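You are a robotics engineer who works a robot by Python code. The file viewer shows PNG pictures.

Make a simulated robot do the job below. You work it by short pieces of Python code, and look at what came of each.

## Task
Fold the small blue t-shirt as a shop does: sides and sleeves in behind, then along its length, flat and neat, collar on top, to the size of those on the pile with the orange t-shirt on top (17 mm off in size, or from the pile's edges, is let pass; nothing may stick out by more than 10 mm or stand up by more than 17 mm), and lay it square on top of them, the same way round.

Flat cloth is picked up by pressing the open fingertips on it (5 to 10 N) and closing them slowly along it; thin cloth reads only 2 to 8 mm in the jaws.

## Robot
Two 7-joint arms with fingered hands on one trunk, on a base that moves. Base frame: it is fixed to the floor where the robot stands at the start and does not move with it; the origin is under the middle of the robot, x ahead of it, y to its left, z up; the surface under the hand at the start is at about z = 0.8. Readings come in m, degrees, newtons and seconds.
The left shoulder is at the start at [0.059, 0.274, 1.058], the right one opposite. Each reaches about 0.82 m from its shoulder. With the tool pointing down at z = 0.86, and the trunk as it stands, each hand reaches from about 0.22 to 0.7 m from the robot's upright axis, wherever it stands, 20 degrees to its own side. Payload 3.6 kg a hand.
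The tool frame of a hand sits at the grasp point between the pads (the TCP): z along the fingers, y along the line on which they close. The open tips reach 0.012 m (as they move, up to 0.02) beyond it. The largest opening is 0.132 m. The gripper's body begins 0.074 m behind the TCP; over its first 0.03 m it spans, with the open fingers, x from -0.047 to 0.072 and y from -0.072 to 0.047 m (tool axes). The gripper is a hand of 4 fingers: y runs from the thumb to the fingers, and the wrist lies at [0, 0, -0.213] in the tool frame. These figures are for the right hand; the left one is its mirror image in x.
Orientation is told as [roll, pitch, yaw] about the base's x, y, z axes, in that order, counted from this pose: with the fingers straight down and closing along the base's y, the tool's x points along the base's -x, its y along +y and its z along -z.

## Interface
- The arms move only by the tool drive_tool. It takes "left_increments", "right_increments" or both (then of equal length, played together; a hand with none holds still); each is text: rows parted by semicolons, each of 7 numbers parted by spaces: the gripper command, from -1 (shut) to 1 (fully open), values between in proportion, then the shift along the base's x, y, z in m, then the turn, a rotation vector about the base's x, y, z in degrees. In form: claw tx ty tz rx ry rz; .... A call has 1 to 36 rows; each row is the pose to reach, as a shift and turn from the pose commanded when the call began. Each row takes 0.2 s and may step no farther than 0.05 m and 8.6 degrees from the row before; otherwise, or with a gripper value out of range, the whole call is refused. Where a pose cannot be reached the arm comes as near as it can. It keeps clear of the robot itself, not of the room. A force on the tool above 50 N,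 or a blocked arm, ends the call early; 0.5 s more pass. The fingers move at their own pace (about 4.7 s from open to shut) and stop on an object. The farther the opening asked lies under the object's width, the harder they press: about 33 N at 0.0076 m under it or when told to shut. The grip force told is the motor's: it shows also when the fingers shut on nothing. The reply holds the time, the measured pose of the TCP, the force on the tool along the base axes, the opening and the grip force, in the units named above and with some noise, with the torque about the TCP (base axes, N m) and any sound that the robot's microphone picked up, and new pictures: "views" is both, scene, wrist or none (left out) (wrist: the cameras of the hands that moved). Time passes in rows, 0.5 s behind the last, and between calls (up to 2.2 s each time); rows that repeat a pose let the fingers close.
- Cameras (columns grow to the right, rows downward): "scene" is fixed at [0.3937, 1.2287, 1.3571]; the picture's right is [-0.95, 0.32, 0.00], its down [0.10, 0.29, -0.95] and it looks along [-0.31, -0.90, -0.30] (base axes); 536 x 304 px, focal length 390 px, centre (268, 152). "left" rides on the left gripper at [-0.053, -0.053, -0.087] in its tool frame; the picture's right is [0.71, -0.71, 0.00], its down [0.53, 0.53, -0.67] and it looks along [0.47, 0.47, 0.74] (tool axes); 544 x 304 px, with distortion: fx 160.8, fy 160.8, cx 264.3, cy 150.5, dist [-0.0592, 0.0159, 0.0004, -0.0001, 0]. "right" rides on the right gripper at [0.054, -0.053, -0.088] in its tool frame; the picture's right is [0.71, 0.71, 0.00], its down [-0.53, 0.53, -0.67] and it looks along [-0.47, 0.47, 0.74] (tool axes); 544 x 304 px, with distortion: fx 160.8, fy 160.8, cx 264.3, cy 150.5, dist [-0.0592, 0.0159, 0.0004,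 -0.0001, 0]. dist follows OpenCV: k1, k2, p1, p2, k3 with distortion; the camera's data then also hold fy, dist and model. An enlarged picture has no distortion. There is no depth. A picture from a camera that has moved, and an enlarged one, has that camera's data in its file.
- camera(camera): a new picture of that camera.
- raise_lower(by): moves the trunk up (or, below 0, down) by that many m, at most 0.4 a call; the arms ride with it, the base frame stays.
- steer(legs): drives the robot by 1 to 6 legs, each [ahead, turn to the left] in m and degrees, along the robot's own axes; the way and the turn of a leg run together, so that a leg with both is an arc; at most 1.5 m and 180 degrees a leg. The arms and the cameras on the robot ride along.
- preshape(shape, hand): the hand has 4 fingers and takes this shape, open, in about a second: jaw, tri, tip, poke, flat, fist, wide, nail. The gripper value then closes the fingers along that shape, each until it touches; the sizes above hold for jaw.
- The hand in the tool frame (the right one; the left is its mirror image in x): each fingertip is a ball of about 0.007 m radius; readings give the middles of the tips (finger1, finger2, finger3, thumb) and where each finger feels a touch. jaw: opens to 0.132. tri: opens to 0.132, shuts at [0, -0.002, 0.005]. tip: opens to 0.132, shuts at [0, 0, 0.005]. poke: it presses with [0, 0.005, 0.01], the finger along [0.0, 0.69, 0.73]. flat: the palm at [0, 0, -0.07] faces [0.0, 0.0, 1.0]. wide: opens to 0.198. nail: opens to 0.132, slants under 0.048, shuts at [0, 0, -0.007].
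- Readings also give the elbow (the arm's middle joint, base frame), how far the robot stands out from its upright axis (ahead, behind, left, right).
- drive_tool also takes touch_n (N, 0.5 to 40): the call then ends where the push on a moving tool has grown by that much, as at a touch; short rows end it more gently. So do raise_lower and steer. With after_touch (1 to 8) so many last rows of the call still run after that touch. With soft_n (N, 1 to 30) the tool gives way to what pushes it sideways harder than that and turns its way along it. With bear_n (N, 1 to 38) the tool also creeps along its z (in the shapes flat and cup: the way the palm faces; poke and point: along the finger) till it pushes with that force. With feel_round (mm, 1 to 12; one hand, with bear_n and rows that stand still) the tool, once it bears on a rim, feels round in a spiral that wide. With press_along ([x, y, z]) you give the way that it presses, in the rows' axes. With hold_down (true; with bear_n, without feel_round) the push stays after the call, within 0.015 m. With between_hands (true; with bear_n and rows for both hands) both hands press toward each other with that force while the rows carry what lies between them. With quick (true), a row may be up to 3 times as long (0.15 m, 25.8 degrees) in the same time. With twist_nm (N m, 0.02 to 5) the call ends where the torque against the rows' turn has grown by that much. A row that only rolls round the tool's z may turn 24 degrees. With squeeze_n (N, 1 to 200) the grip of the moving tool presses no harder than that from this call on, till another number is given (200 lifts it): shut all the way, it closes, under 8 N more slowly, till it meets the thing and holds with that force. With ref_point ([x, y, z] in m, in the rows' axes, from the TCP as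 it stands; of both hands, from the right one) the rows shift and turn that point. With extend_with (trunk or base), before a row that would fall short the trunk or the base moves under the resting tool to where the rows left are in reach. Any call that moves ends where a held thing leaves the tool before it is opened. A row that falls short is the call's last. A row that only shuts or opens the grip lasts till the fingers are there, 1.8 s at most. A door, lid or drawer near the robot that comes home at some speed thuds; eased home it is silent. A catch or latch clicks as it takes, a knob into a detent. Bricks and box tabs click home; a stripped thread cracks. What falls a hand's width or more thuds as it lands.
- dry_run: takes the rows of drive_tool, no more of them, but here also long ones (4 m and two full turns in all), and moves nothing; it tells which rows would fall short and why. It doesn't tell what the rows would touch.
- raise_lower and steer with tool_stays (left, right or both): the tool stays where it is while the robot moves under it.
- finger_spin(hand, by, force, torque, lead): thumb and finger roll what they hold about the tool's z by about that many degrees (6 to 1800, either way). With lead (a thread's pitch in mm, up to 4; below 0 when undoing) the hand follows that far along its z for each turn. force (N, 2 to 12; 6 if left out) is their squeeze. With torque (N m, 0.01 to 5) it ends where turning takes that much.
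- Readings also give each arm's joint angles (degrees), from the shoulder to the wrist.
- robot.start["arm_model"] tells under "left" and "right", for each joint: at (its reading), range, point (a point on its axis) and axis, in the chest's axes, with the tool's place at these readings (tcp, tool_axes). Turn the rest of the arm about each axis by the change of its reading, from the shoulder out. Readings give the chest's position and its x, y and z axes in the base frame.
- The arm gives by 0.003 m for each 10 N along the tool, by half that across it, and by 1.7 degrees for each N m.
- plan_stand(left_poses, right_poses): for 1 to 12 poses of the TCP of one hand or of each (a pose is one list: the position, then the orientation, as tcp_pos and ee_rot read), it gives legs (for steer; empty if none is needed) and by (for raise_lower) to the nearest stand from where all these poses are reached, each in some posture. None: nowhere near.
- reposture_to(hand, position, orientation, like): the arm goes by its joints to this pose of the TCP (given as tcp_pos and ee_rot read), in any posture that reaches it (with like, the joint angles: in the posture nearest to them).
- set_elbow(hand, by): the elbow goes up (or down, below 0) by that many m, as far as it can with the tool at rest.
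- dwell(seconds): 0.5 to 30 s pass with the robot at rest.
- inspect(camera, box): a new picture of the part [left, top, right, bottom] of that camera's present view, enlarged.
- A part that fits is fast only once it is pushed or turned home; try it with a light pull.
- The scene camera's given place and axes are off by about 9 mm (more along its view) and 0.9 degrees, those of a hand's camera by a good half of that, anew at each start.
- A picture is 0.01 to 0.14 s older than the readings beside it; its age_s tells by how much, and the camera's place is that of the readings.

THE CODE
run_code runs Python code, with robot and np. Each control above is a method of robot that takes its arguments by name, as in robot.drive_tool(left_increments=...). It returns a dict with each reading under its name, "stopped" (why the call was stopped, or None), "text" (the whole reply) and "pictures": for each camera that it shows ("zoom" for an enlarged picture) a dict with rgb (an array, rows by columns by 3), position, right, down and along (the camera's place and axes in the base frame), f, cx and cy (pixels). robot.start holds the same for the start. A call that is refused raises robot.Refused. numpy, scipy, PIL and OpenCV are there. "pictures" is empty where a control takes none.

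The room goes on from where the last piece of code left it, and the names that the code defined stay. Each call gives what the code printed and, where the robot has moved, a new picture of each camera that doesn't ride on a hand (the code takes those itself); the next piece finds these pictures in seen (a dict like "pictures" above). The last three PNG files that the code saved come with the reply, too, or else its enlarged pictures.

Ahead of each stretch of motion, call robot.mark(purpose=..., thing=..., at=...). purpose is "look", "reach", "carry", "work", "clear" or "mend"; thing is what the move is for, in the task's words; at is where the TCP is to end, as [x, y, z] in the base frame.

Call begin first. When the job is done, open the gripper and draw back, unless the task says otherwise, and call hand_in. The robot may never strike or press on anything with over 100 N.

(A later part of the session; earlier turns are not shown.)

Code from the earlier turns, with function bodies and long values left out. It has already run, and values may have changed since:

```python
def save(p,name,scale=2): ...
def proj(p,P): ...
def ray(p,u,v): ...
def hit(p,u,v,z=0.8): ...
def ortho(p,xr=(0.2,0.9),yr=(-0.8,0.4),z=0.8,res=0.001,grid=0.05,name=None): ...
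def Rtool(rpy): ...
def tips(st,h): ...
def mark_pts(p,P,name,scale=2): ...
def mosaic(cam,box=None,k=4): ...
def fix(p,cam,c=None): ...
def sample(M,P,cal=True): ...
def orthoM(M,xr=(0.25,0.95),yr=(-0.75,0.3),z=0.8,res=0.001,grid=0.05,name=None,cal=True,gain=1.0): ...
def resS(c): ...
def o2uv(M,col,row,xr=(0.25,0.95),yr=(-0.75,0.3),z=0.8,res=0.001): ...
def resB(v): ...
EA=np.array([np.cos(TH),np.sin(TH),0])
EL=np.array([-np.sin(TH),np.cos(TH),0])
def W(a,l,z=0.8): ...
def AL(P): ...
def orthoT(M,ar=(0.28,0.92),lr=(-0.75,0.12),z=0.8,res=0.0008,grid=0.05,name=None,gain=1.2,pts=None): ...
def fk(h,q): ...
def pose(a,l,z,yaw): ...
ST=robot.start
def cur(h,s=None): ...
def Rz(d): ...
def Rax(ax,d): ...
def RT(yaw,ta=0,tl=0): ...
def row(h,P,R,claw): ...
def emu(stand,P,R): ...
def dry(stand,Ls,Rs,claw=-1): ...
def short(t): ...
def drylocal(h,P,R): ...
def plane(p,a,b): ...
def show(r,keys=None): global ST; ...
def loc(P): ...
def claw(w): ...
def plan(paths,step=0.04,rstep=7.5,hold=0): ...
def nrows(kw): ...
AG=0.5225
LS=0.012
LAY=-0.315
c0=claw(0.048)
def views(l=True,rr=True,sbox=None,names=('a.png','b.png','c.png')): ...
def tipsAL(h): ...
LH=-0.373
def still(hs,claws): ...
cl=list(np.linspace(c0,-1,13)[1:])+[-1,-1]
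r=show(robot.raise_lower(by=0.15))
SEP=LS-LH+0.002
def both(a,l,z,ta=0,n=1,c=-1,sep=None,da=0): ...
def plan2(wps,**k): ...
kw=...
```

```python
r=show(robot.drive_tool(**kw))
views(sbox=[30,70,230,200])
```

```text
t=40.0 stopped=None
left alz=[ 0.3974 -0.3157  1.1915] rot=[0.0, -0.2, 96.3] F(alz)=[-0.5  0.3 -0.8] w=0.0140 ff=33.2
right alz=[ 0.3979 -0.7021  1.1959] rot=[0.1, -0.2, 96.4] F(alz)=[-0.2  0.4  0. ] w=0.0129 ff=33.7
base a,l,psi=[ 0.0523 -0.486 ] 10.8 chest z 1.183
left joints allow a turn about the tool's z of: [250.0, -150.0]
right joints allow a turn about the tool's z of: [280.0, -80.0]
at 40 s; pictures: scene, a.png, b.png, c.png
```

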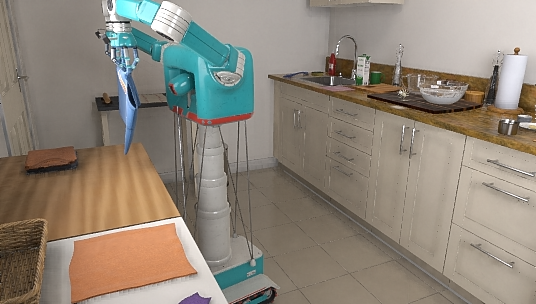

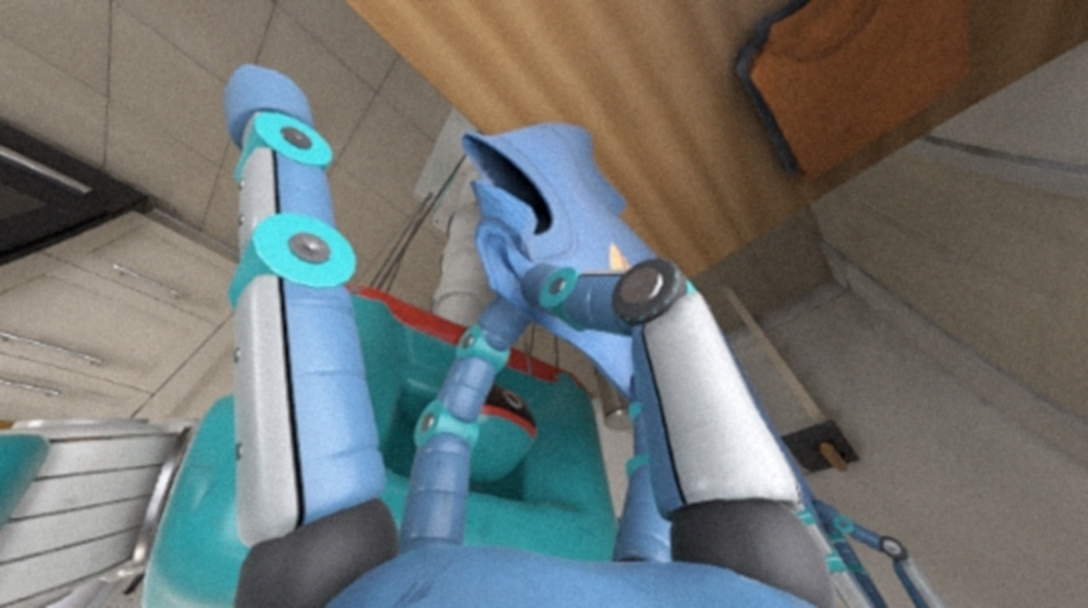

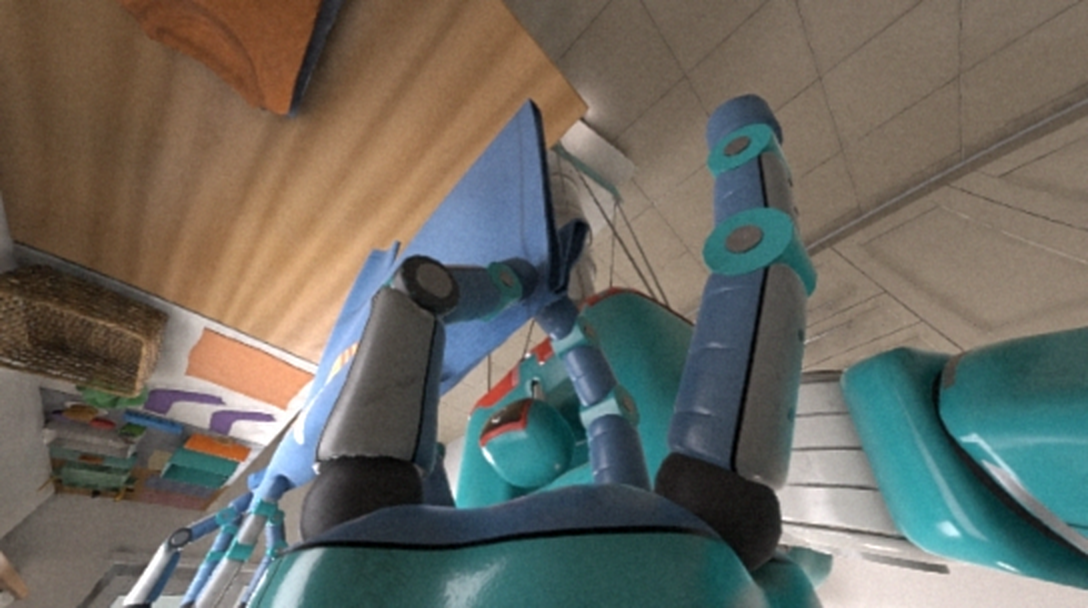

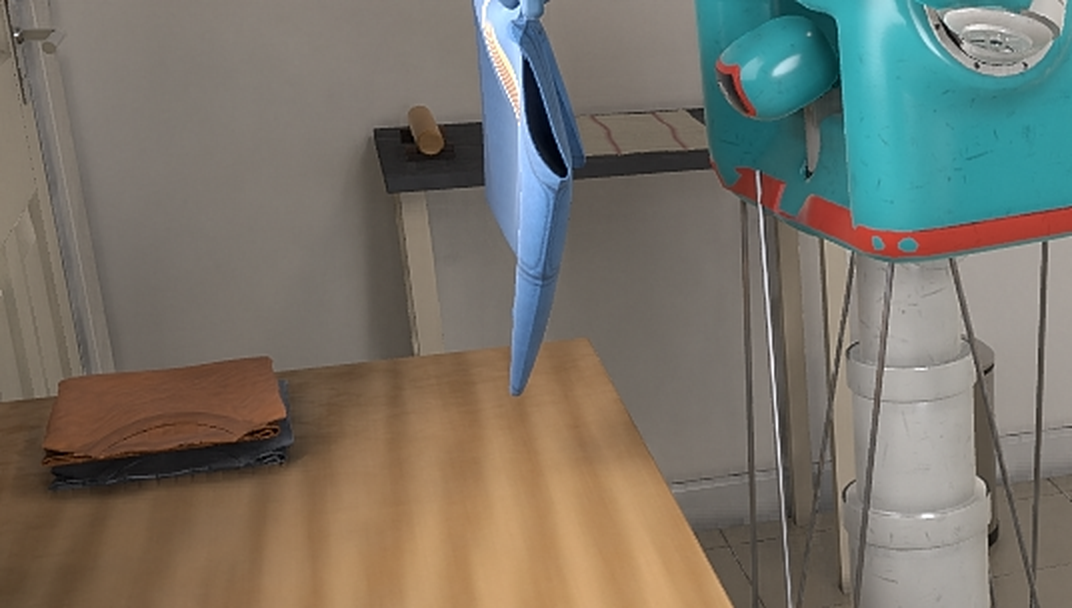

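```python
def hitl(p,u,v,l):
    d=ray(p,u,v);o=p['position'];return AL(o+d*(l-o@EL)/(d@EL))
def hita(p,u,v,a):
    d=ray(p,u,v);o=p['position'];return AL(o+d*(a-o@EA)/(d@EA))
def tri(*obs):
    A=np.zeros((3,3));b=np.zeros(3)
    for p,u,v in obs:
        d=ray(p,u,v);M=np.eye(3)-np.outer(d,d);A+=M;b+=M@p['position']
    X=np.linalg.solve(A,b);return AL(X),[round(float(np.linalg.norm(np.cross(X-p['position'],ray(p,u,v)))),4) for p,u,v in obs]
def cam(c): return fix(robot.camera(camera=c)['pictures'][c],c)
def zoom(c,box,name=None,gain=1):
    z=fix(robot.inspect(camera=c,box=box)['pictures']['zoom'],c)
    if name: save(dict(rgb=(z['rgb']*float(gain)).clip(0,255)),name)
    return z
Zs=zoom('scene',[30,70,230,200]);Rn=cam('right');Ln=cam('left')
print('sleeve tip',hitl(Zs,516/2,395/2,-0.382))
print('hem corner',hitl(Rn,532/2,100/2,-0.718))
print('flap corner',hitl(Rn,580/2,222/2,-0.718))
print('collar tip far',tri((Zs,566/2,180/2),(Ln,465/2,135/2)))
Za=zoom('scene',[90,45,170,165],'a.png');Zb=zoom('right',[110,30,330,260],'b.png');Zc=zoom('left',[200,40,400,230],'c.png')
```

```text
sleeve tip [ 0.42510036 -0.382       0.8600067 ]
hem corner [ 0.41238861 -0.718       0.97038219]
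flap corner [ 0.38157299 -0.718       1.14474917]
collar tip far (array([ 0.38062192, -0.27377797,  1.06001753]), [0.0021, 0.0021])
at 40 s; pictures: a.png, b.png, c.png
```

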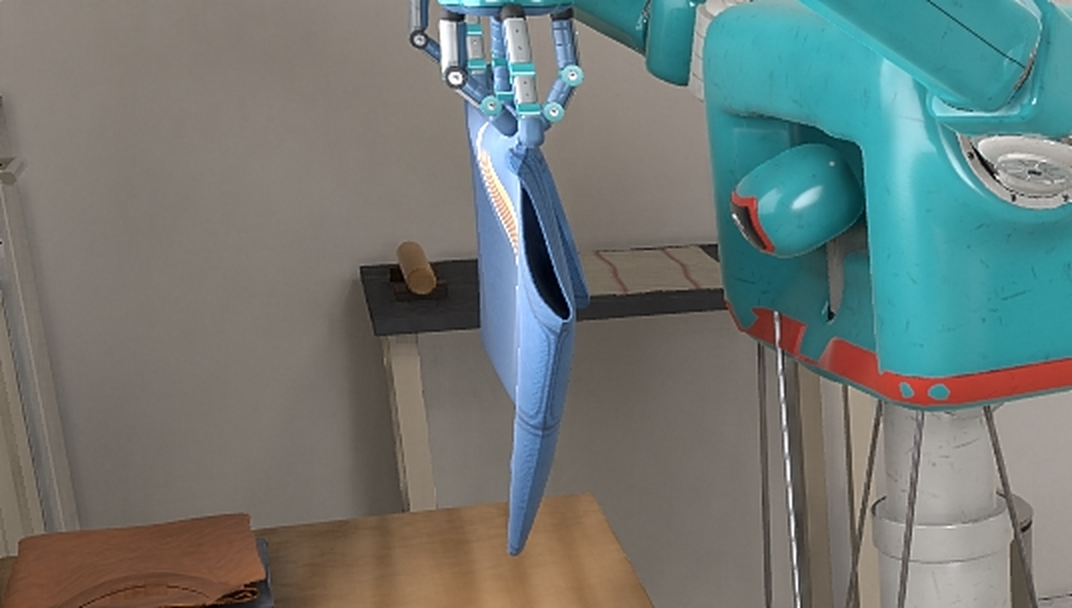

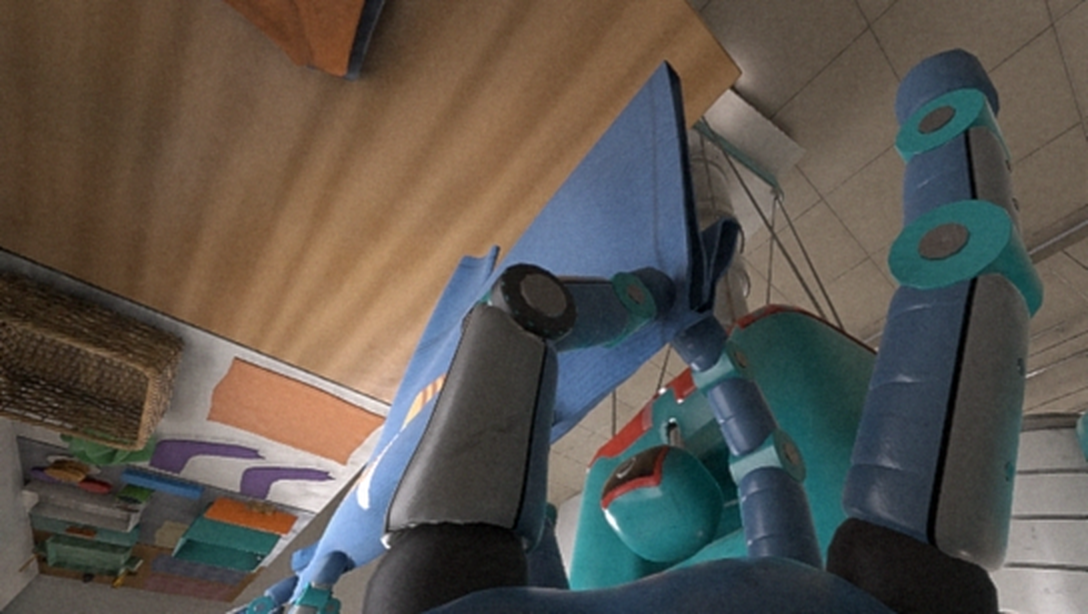

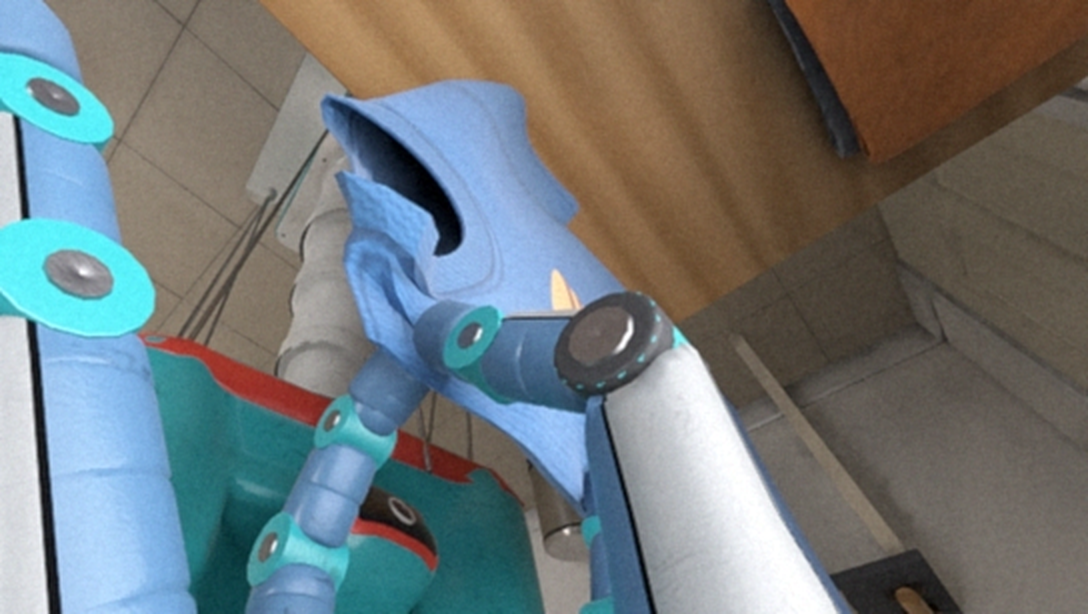

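```python
SEP=0.390
robot.mark(purpose='work',thing='small blue t-shirt',at=list(map(float,W(0.565,LAY,0.985))))
kw=plan2([both(0.375,LAY,1.135,n=5),both(0.395,LAY,1.118,n=2),both(0.43,LAY,1.108,n=3),both(0.48,LAY,1.055,n=6),both(0.515,LAY,1.036,n=4),both(0.565,LAY,0.985,n=6)],hold=2)
print(nrows(kw),short(robot.dry_run(**kw)['text']))
r=show(robot.drive_tool(**kw))
views(sbox=[40,90,170,190])
```

```text
28 every row is in reach
t=46.0 stopped=None
left alz=[ 0.5649 -0.3142  0.9852] rot=[-0.2, 0.1, 96.7] F(alz)=[-0.3 -0.8 -0.5] w=0.0140 ff=32.9
right alz=[ 0.565  -0.7052  0.9899] rot=[-0.2, 0.1, 96.3] F(alz)=[-0.   0.5 -0.2] w=0.0129 ff=33.1
base a,l,psi=[ 0.0523 -0.486 ] 10.8 chest z 1.182
left joints allow a turn about the tool's z of: [220.0, -120.0]
right joints allow a turn about the tool's z of: [290.0, -50.0]
at 47 s; pictures: scene, a.png, b.png, c.png
```

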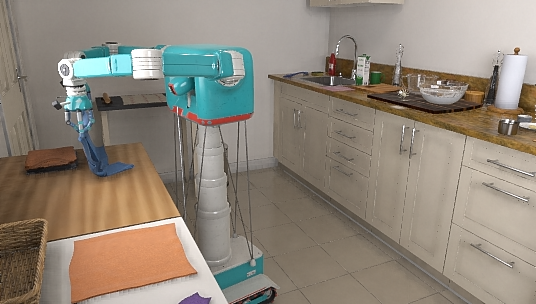

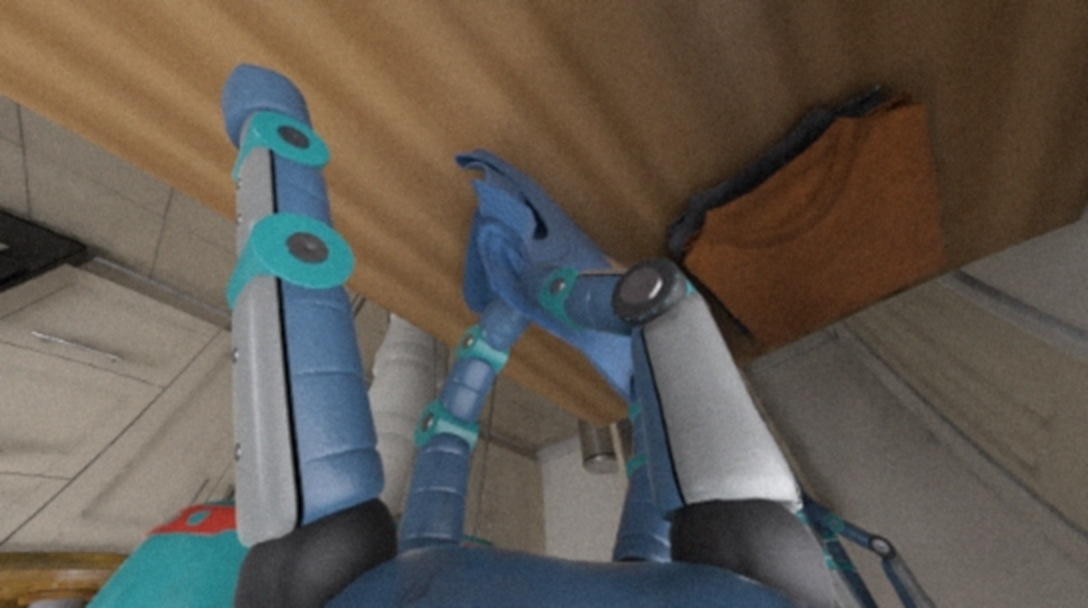

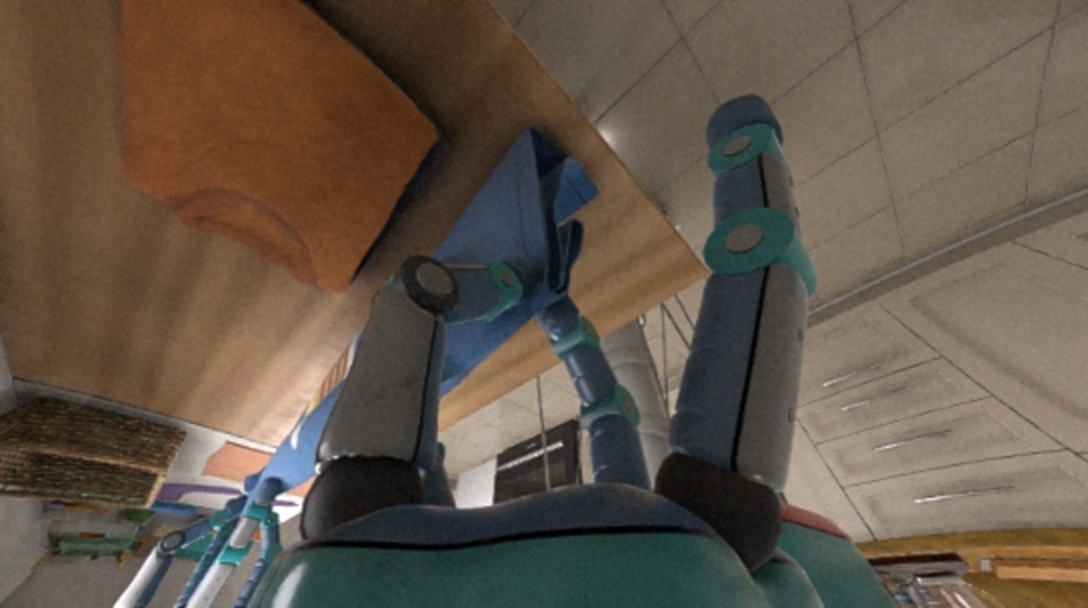

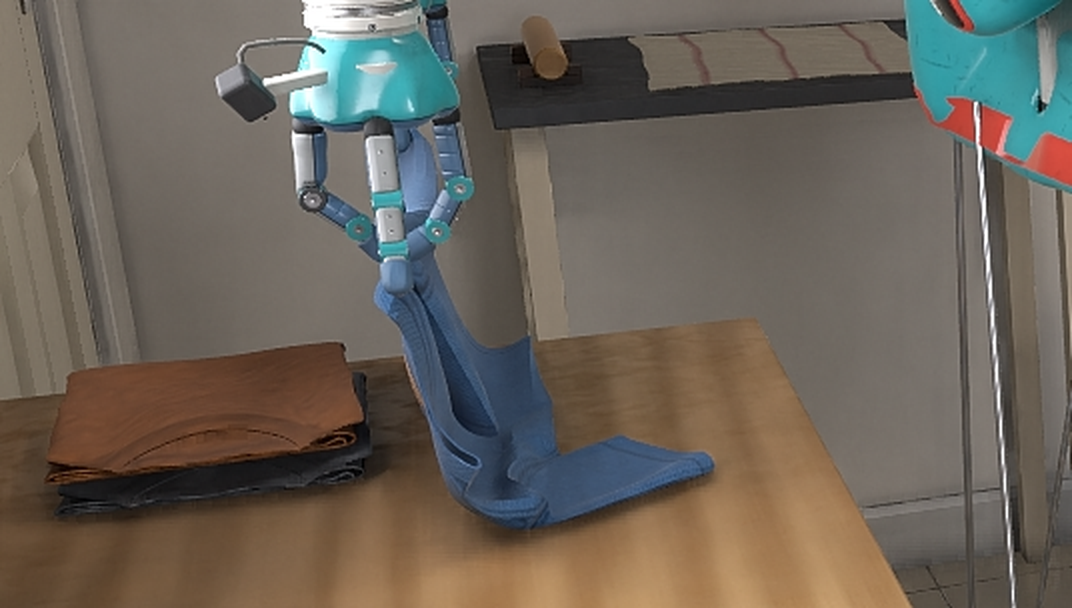

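```python
Za=zoom('scene',[75,125,145,185],'a.png',1.3);Zb=zoom('right',[225,45,335,160],'b.png',1.6);Zc=zoom('left',[190,55,330,190],'c.png',1.3)
```

```text
at 47 s; pictures: a.png, b.png, c.png
```

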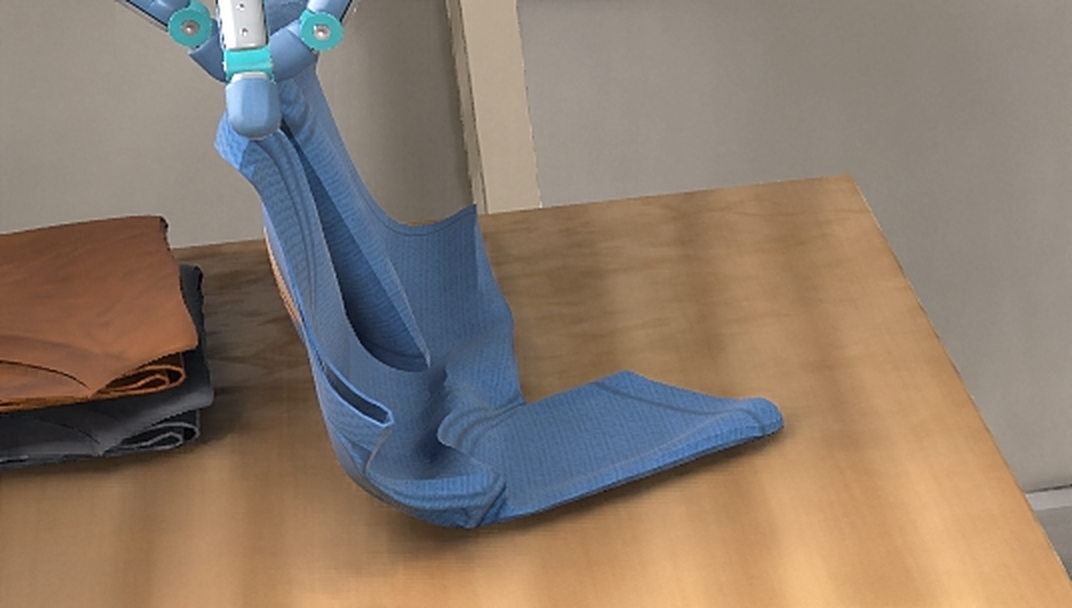

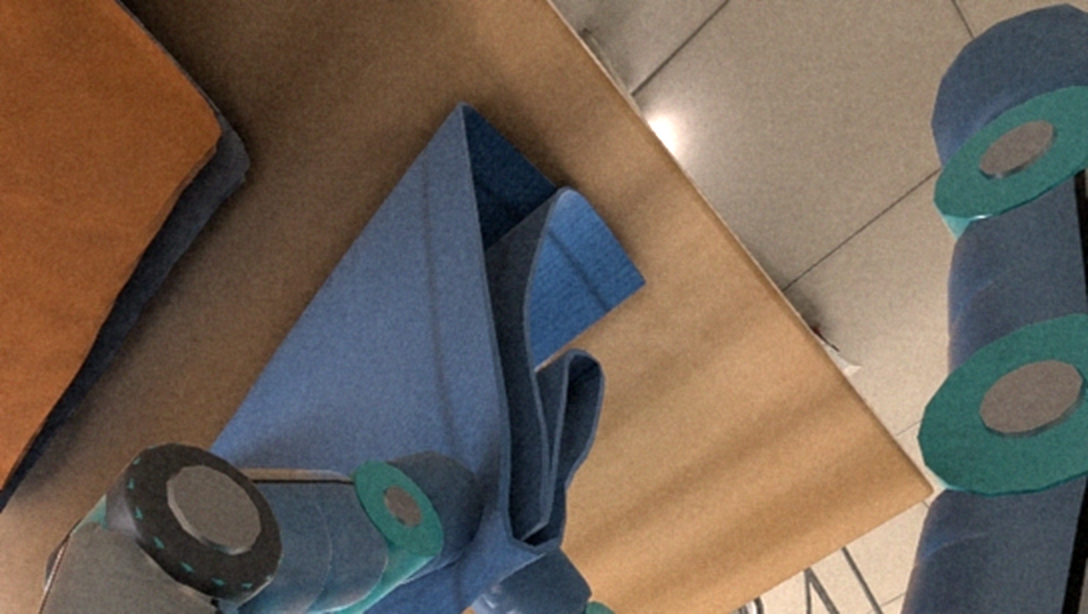

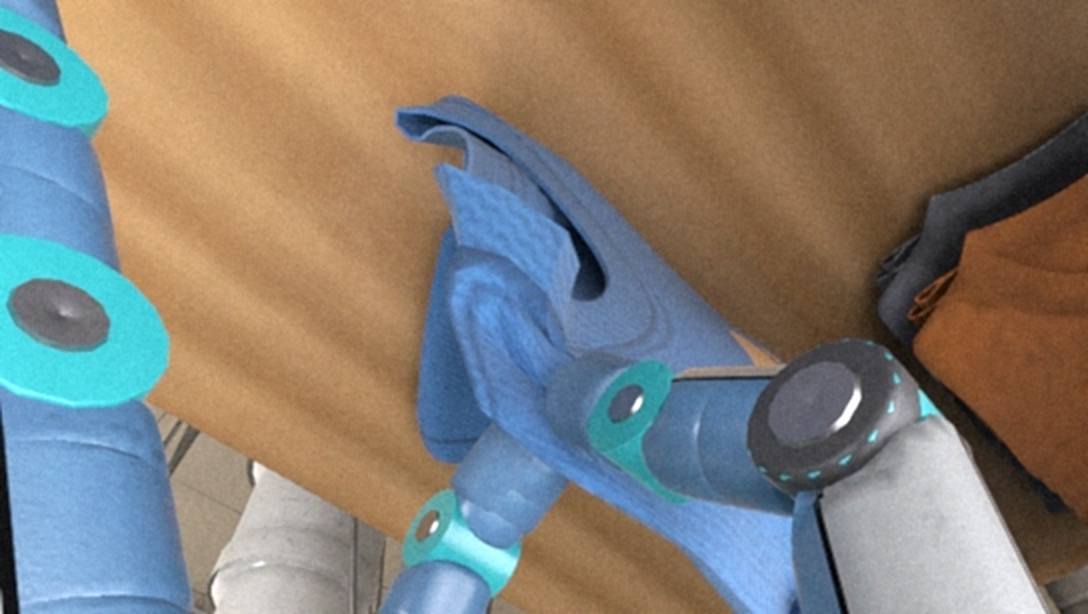

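```python
def H(p,u,v,z): return AL(hit(p,u/2-.25,v/2-.25,z)).round(4)
print('hem corner',H(Zb,643,283,0.801),'edge pt',H(Zb,540,367,0.801),'front belly',H(Zb,463,103,0.81),'back belly',hitl(Zb,565/2,188/2,-0.722))
print('table corner',H(Zb,930,493,0.799),H(Za,852,176,0.793))
print('armpit',H(Za,523,403,0.798),'sleeve tip',H(Za,783,425,0.796),'sleeve low corner',H(Za,628,372,0.798),'shoulder',H(Za,480,528,0.795))
print('hem corner scene',H(Za,475,207,0.797),hitl(Za,475/2,207/2,-0.72),hitl(Za,475/2,207/2,-0.46))
print('near sleeve tip',hitl(Za,428/2,365/2,-0.385),'collar far tip',tri((Za,388/2,418/2),(Zc,400/2,115/2)),'collar near tip',tri((Za,218/2,150/2),(Zc,440/2,168/2)))
print('sleeve tip left cam',H(Zc,440,460,0.798))
```

```text
hem corner [ 0.4903 -0.7172  0.801 ] edge pt [ 0.4915 -0.6709  0.801 ] front belly [ 0.5752 -0.7143  0.81  ] back belly [ 0.54064221 -0.722       0.82535544]
table corner [ 0.3299 -0.7468  0.799 ] [ 0.321  -0.7637  0.793 ]
armpit [ 0.4895 -0.4684  0.798 ] sleeve tip [ 0.3964 -0.4036  0.796 ] sleeve low corner [ 0.4473 -0.4907  0.798 ] shoulder [ 0.5135 -0.3372  0.795 ]
hem corner scene [ 0.4913 -0.7702  0.797 ] [ 0.49218952 -0.72        0.8109501 ] [ 0.49767766 -0.46        0.88455849]
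near sleeve tip [ 0.52304023 -0.385       0.84580374] collar far tip (array([ 0.53895346, -0.27719509,  0.86276755]), [0.0, 0.0]) collar near tip (array([ 0.57821188, -0.27747404,  0.96730325]), [0.0017, 0.0017])
sleeve tip left cam [ 0.3887 -0.4008  0.798 ]
at 47 s; pictures: none, as the robot has not moved
```

```python
for ta in(25,35,40):
    wps=[both(0.59,LAY,0.955,25),both(0.52,LAY,0.925,ta),both(0.47,LAY,0.86,ta),both(0.44,LAY,0.835,ta),both(0.402,LAY,0.815,ta),both(0.385,LAY,0.83,ta)]
    print(ta,short(dry(None,[w[0][:2] for w in wps],[w[1][:2] for w in wps])))
print(ST['left_joint angles'],ST['right_joint angles'])
```

```text
25 right hand would fall short: row 6 (row 6: joint 4 at its end (1 is at the shoulder); short by 0.02 m and 0.0 degrees; the last pose is in reach with the trunk moved by 0.05 m; with extend_with the robot looks for a place from which the rows are in reach)
35 right hand would fall short: row 6 (row 6: joint 4 at its end (1 is at the shoulder); short by 0.02 m and 0.0 degrees; the last pose is in reach with the trunk moved by 0.05 m; with extend_with the robot looks for a place from which the rows are in reach)
40 right hand would fall short: row 6 (row 6: joint 4 at its end (1 is at the shoulder); short by 0.02 m and 0.0 degrees; the last pose is in reach with the trunk moved by 0.05 m; with extend_with the robot looks for a place from which the rows are in reach)
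[92.8, 28.2, -81.7, 68.9, -82.5, 83.9, 47.9] [73.5, 69.7, -67.3, 104.0, 92.7, -87.7, -119.3]
at 47 s; pictures: scene
```

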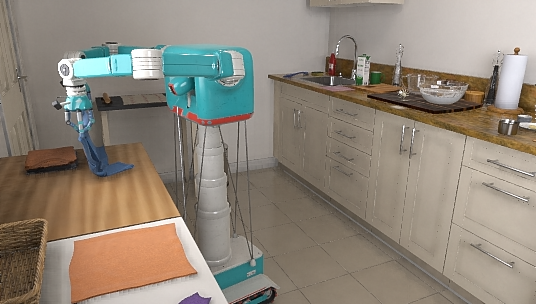

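```python
robot.mark(purpose='work',thing='small blue t-shirt',at=list(map(float,W(0.592,LAY,0.95))))
kw=plan2([both(0.582,LAY,0.968,12,n=3),both(0.592,LAY,0.948,25,n=3)],hold=1)
r=show(robot.drive_tool(**kw))
Za=zoom('scene',[65,120,145,188],'a.png',1.3);Zb=zoom('right',[170,0,370,180],'b.png',1.5);Zc=zoom('left',[150,0,350,190],'c.png',1.3)
```

```text
t=48.9 stopped=None
left alz=[ 0.5922 -0.3156  0.9474] rot=[-24.8, -0.2, 96.2] F(alz)=[ 0.5 -0.8  0.2] w=0.0136 ff=33.0
right alz=[ 0.5921 -0.7048  0.9529] rot=[-24.9, -0.2, 96.7] F(alz)=[-0.3  0.4  0.2] w=0.0129 ff=33.4
base a,l,psi=[ 0.0523 -0.486 ] 10.8 chest z 1.185
left joints allow a turn about the tool's z of: [240.0, -140.0]
right joints allow a turn about the tool's z of: [310.0, -70.0]
at 50 s; pictures: scene, a.png, b.png, c.png
```

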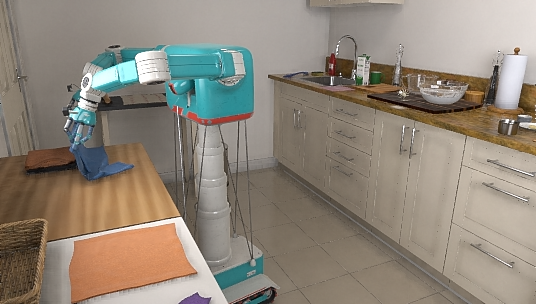

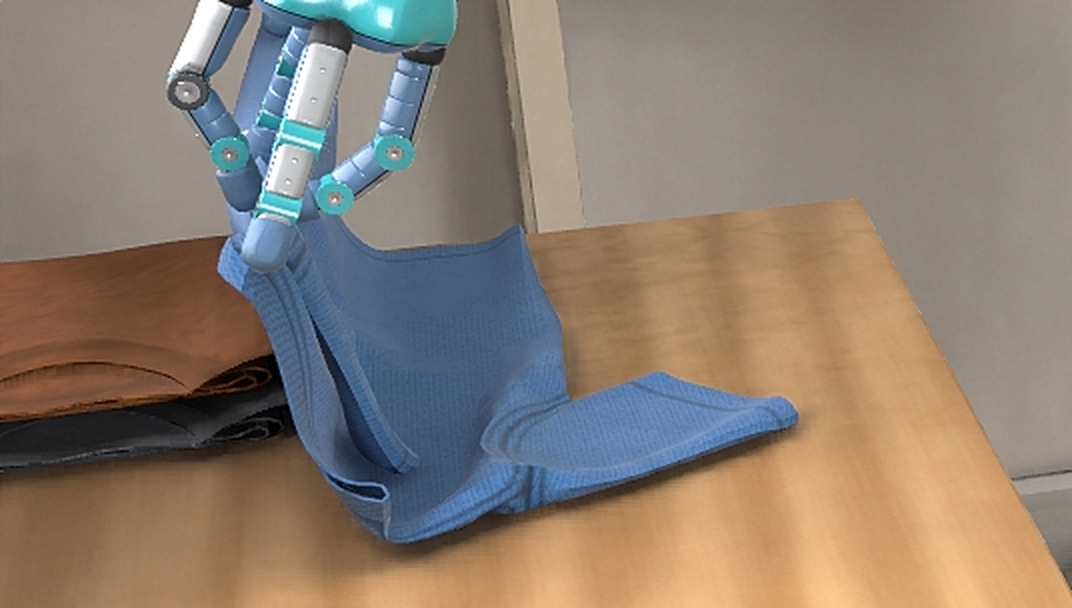

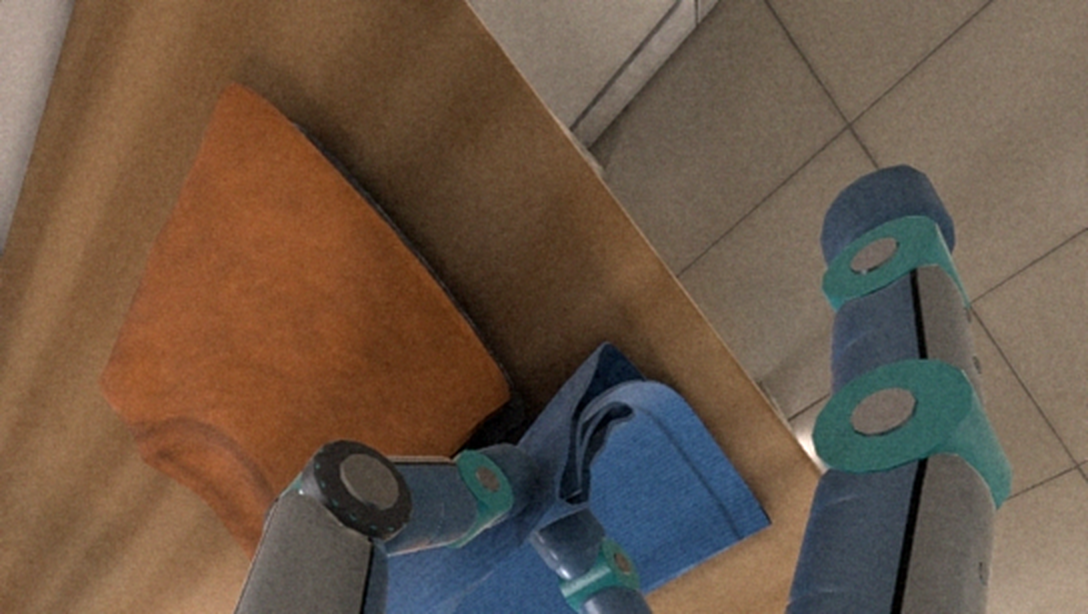

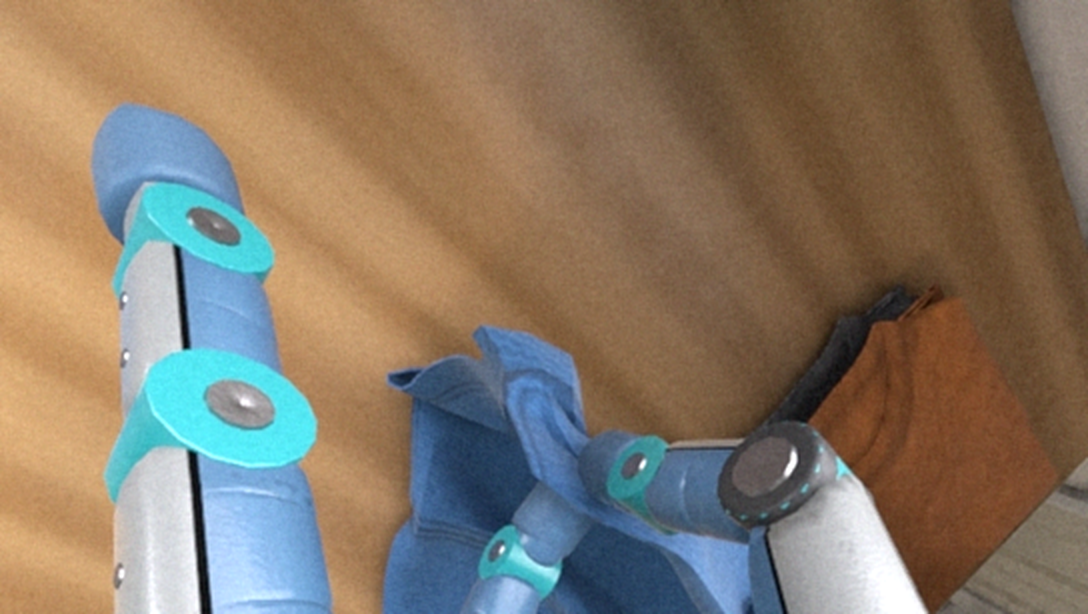

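```python
print('near sleeve tip',hitl(Za,408/2,470/2,-0.385),'hem corner',H(Zb,770,522,0.801))
robot.mark(purpose='work',thing='small blue t-shirt',at=list(map(float,W(0.475,LAY,0.905))))
kw=plan2([both(0.585,LAY,0.937,28,n=2),both(0.545,LAY,0.932,33,n=4),both(0.50,LAY,0.924,35,n=4),both(0.475,LAY,0.905,35,n=3)],hold=1)
r=show(robot.drive_tool(**kw))
Za=zoom('scene',[70,125,150,188],'a.png',1.3);Zb=zoom('right',[170,60,400,250],'b.png',1.5);Zc=zoom('left',[140,60,370,250],'c.png',1.3)
```

```text
near sleeve tip [ 0.55907921 -0.385       0.80387007] hem corner [ 0.4955 -0.7192  0.801 ]
t=52.9 stopped=None
left alz=[ 0.4748 -0.3147  0.9061] rot=[-35.1, 0.3, 96.7] F(alz)=[ 0.4 -0.6  0. ] w=0.0136 ff=33.1
right alz=[ 0.4744 -0.7048  0.9103] rot=[-34.8, 0.0, 96.4] F(alz)=[-0.9  0.4 -0.1] w=0.0129 ff=32.9
base a,l,psi=[ 0.0523 -0.486 ] 10.8 chest z 1.183
left joints allow a turn about the tool's z of: [180.0, -120.0]
right joints allow a turn about the tool's z of: [150.0, -60.0]
at 54 s; pictures: scene, a.png, b.png, c.png
```

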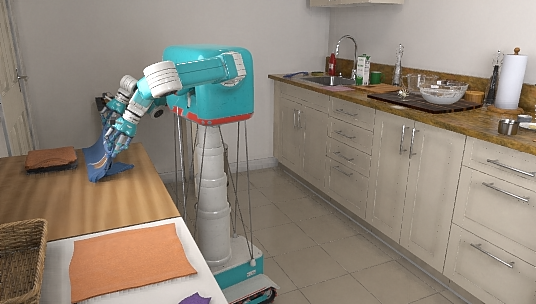

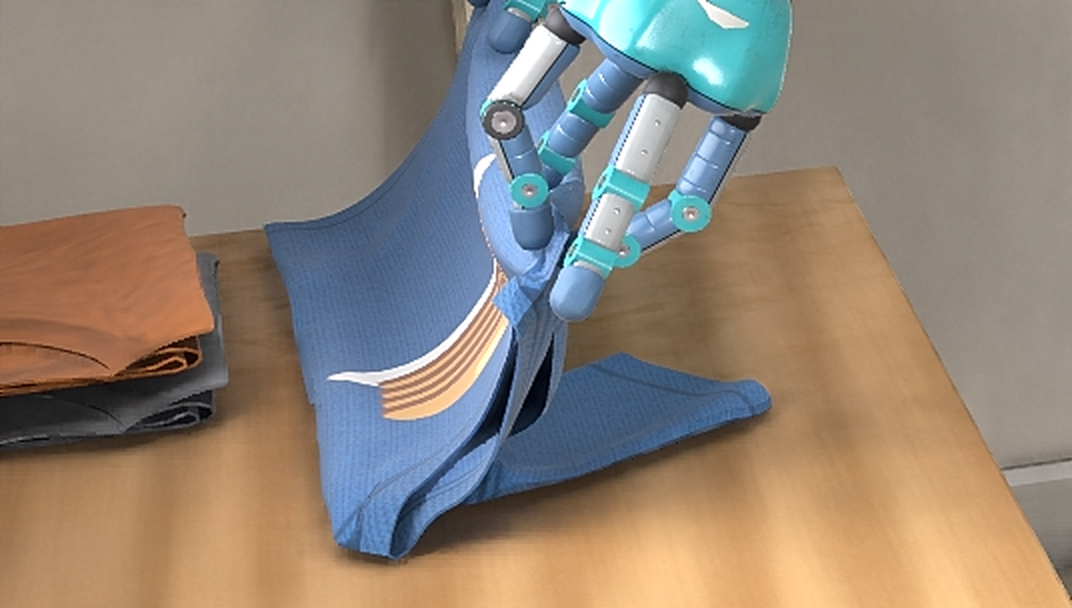

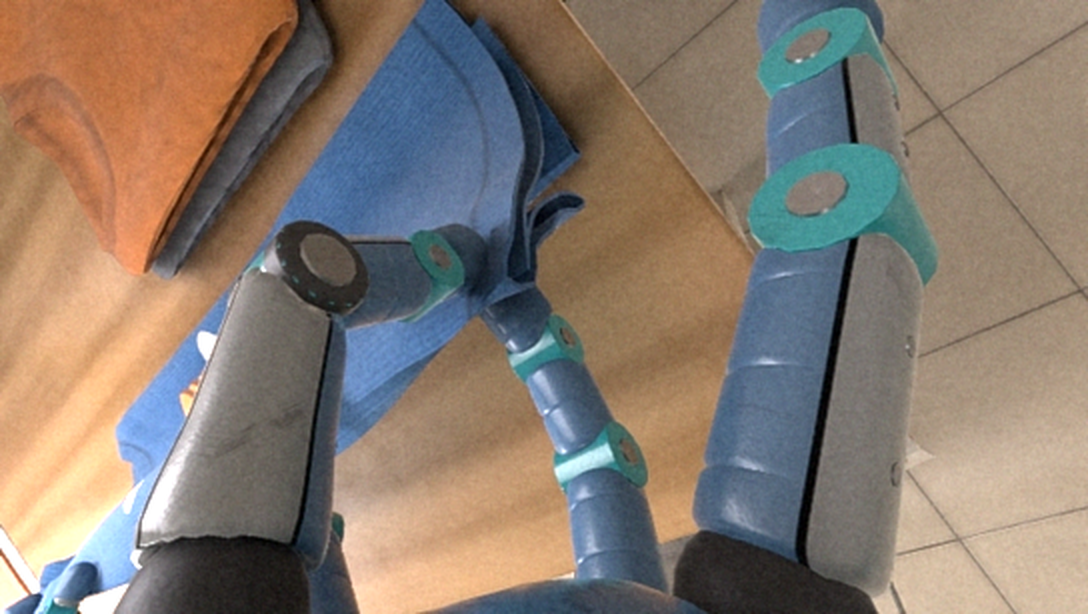

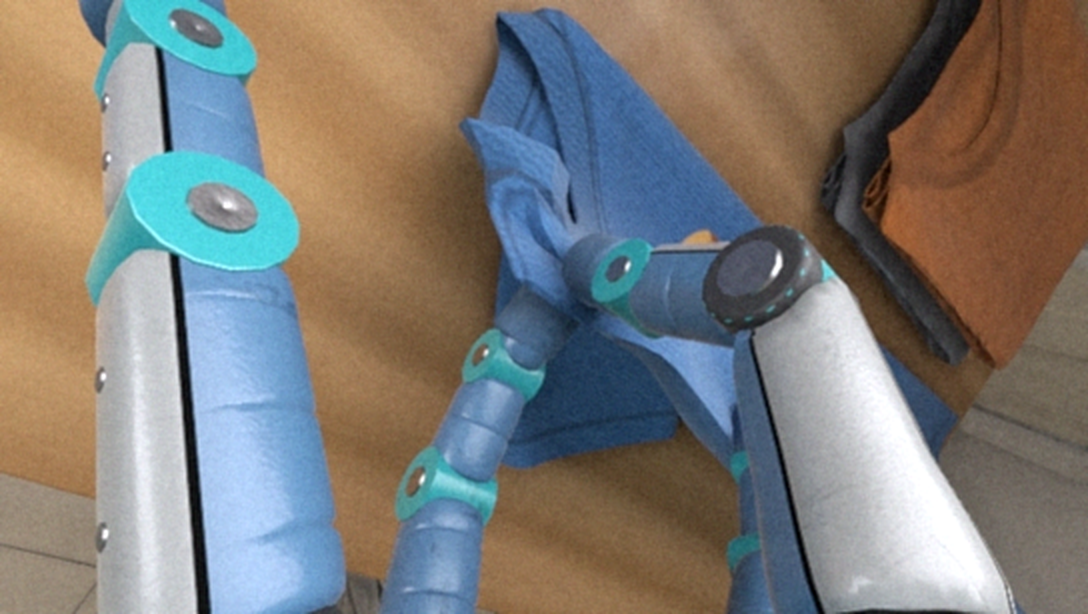

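```python
for l in(-0.715,-0.72,-0.725): print('flap corner',hitl(Zb,582/2,205/2,l))
print('hem corner',H(Zb,578,154,0.801))
print('fold2 hem scene',hitl(Za,264/2,228/2,-0.72),'fold2 shoulder',hitl(Za,324/2,500/2,-0.32))
print('ridge edge right cam', [hita(Zb,u/2,v/2,0.47).round(3) for u,v in[(480,318),(420,380),(345,450)]])
```

```text
flap corner [ 0.47773719 -0.715       0.83479628]
flap corner [ 0.47663362 -0.72        0.85671401]
flap corner [ 0.47553005 -0.725       0.87863175]
hem corner [ 0.4978 -0.7183  0.801 ]
fold2 hem scene [ 0.58672562 -0.72        0.80770948] fold2 shoulder [ 0.56889011 -0.32        0.81143101]
ridge edge right cam [array([ 0.47 , -0.799,  1.091]), array([ 0.47 , -0.774,  1.037]), array([ 0.47 , -0.771,  1.027])]
at 54 s; pictures: none, as the robot has not moved
```

```python
robot.mark(purpose='work',thing='small blue t-shirt',at=list(map(float,W(0.41,LAY,0.817))))
kw=plan2([both(0.468,LAY,0.848,38,n=5),both(0.44,LAY,0.838,38,n=4),both(0.422,LAY,0.824,38,n=3)],hold=1)
print(short(robot.dry_run(**kw)['text']))
r=show(robot.drive_tool(**kw))
Za=zoom('scene',[75,130,155,188],'a.png',1.3);Zb=zoom('right',[120,0,420,250],'b.png',1.5);Zc=zoom('left',[130,0,430,250],'c.png',1.3)
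```

```text
every row is in reach
t=56.5 stopped=None
left alz=[ 0.4216 -0.3149  0.8237] rot=[-38.1, 0.1, 96.6] F(alz)=[ 1.2 -1.3  0.2] w=0.0136 ff=32.9
right alz=[ 0.422  -0.7051  0.8294] rot=[-38.1, 0.3, 96.6] F(alz)=[-0.7  0.2  0.2] w=0.0129 ff=33.2
base a,l,psi=[ 0.0523 -0.486 ] 10.8 chest z 1.183
left joints allow a turn about the tool's z of: [140.0, -70.0]
right joints allow a turn about the tool's z of: [110.0, -150.0]
at 57 s; pictures: scene, a.png, b.png, c.png
```

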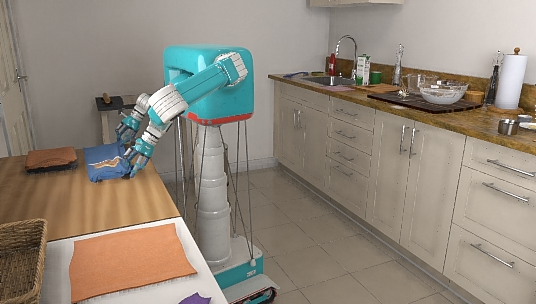

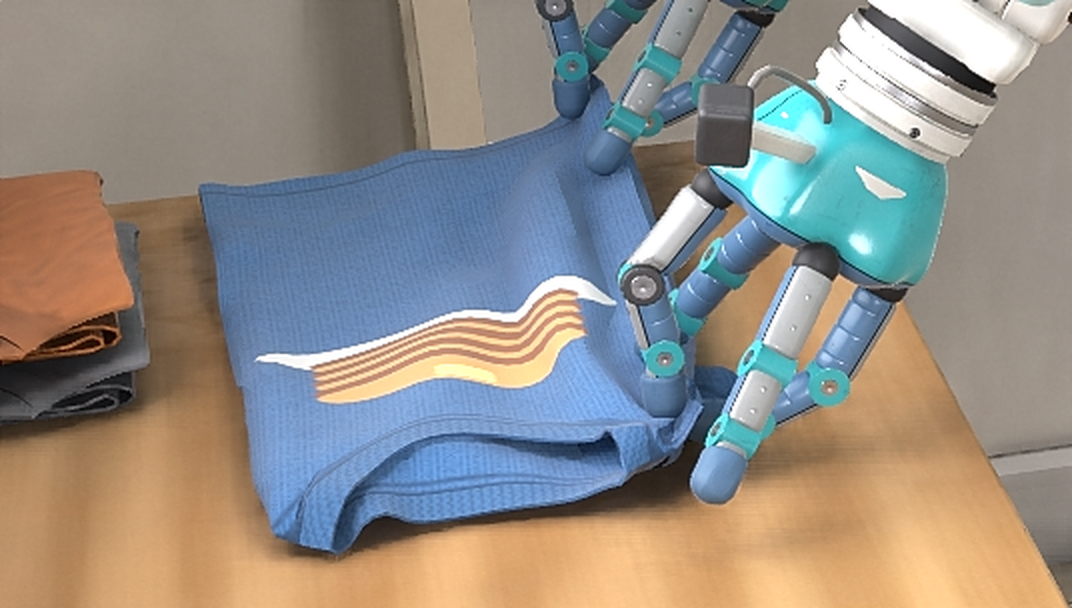

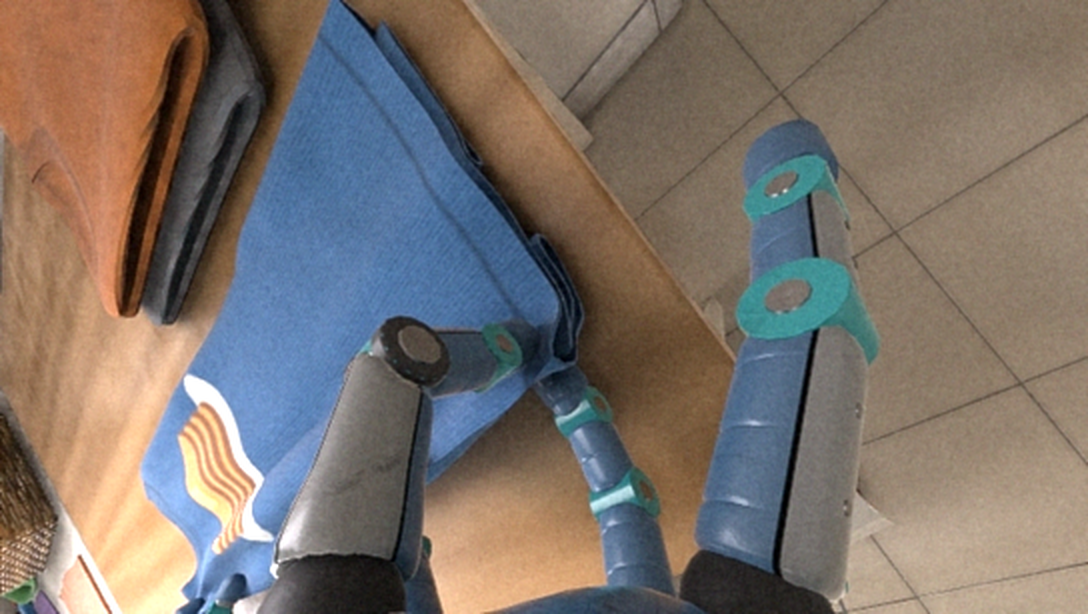

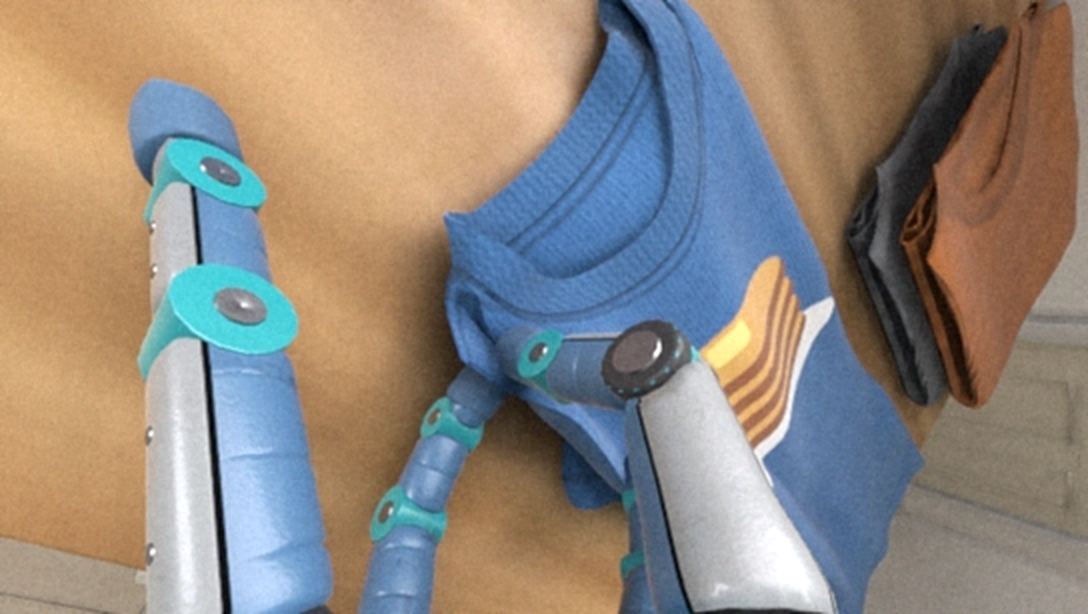

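```python
def look(ar=(0.33,0.65),lr=(-0.76,-0.24),z=0.808,res=0.0005,cams=('scene','left','right'),sbox=(60,125,160,195),grid=0.02,gain=1.3):
    out={}
    for c,n in zip(cams,('a.png','b.png','c.png')):
        M=mosaic(c,list(sbox) if c=='scene' else [60,0,484,250],k=6 if c=='scene' else 3)
        orthoT(M,ar=ar,lr=lr,z=z,res=res,grid=grid,gain=gain,name=n);out[c]=M
    return out
LK=look()
```

```text
at 57 s; pictures: a.png, b.png, c.png
```

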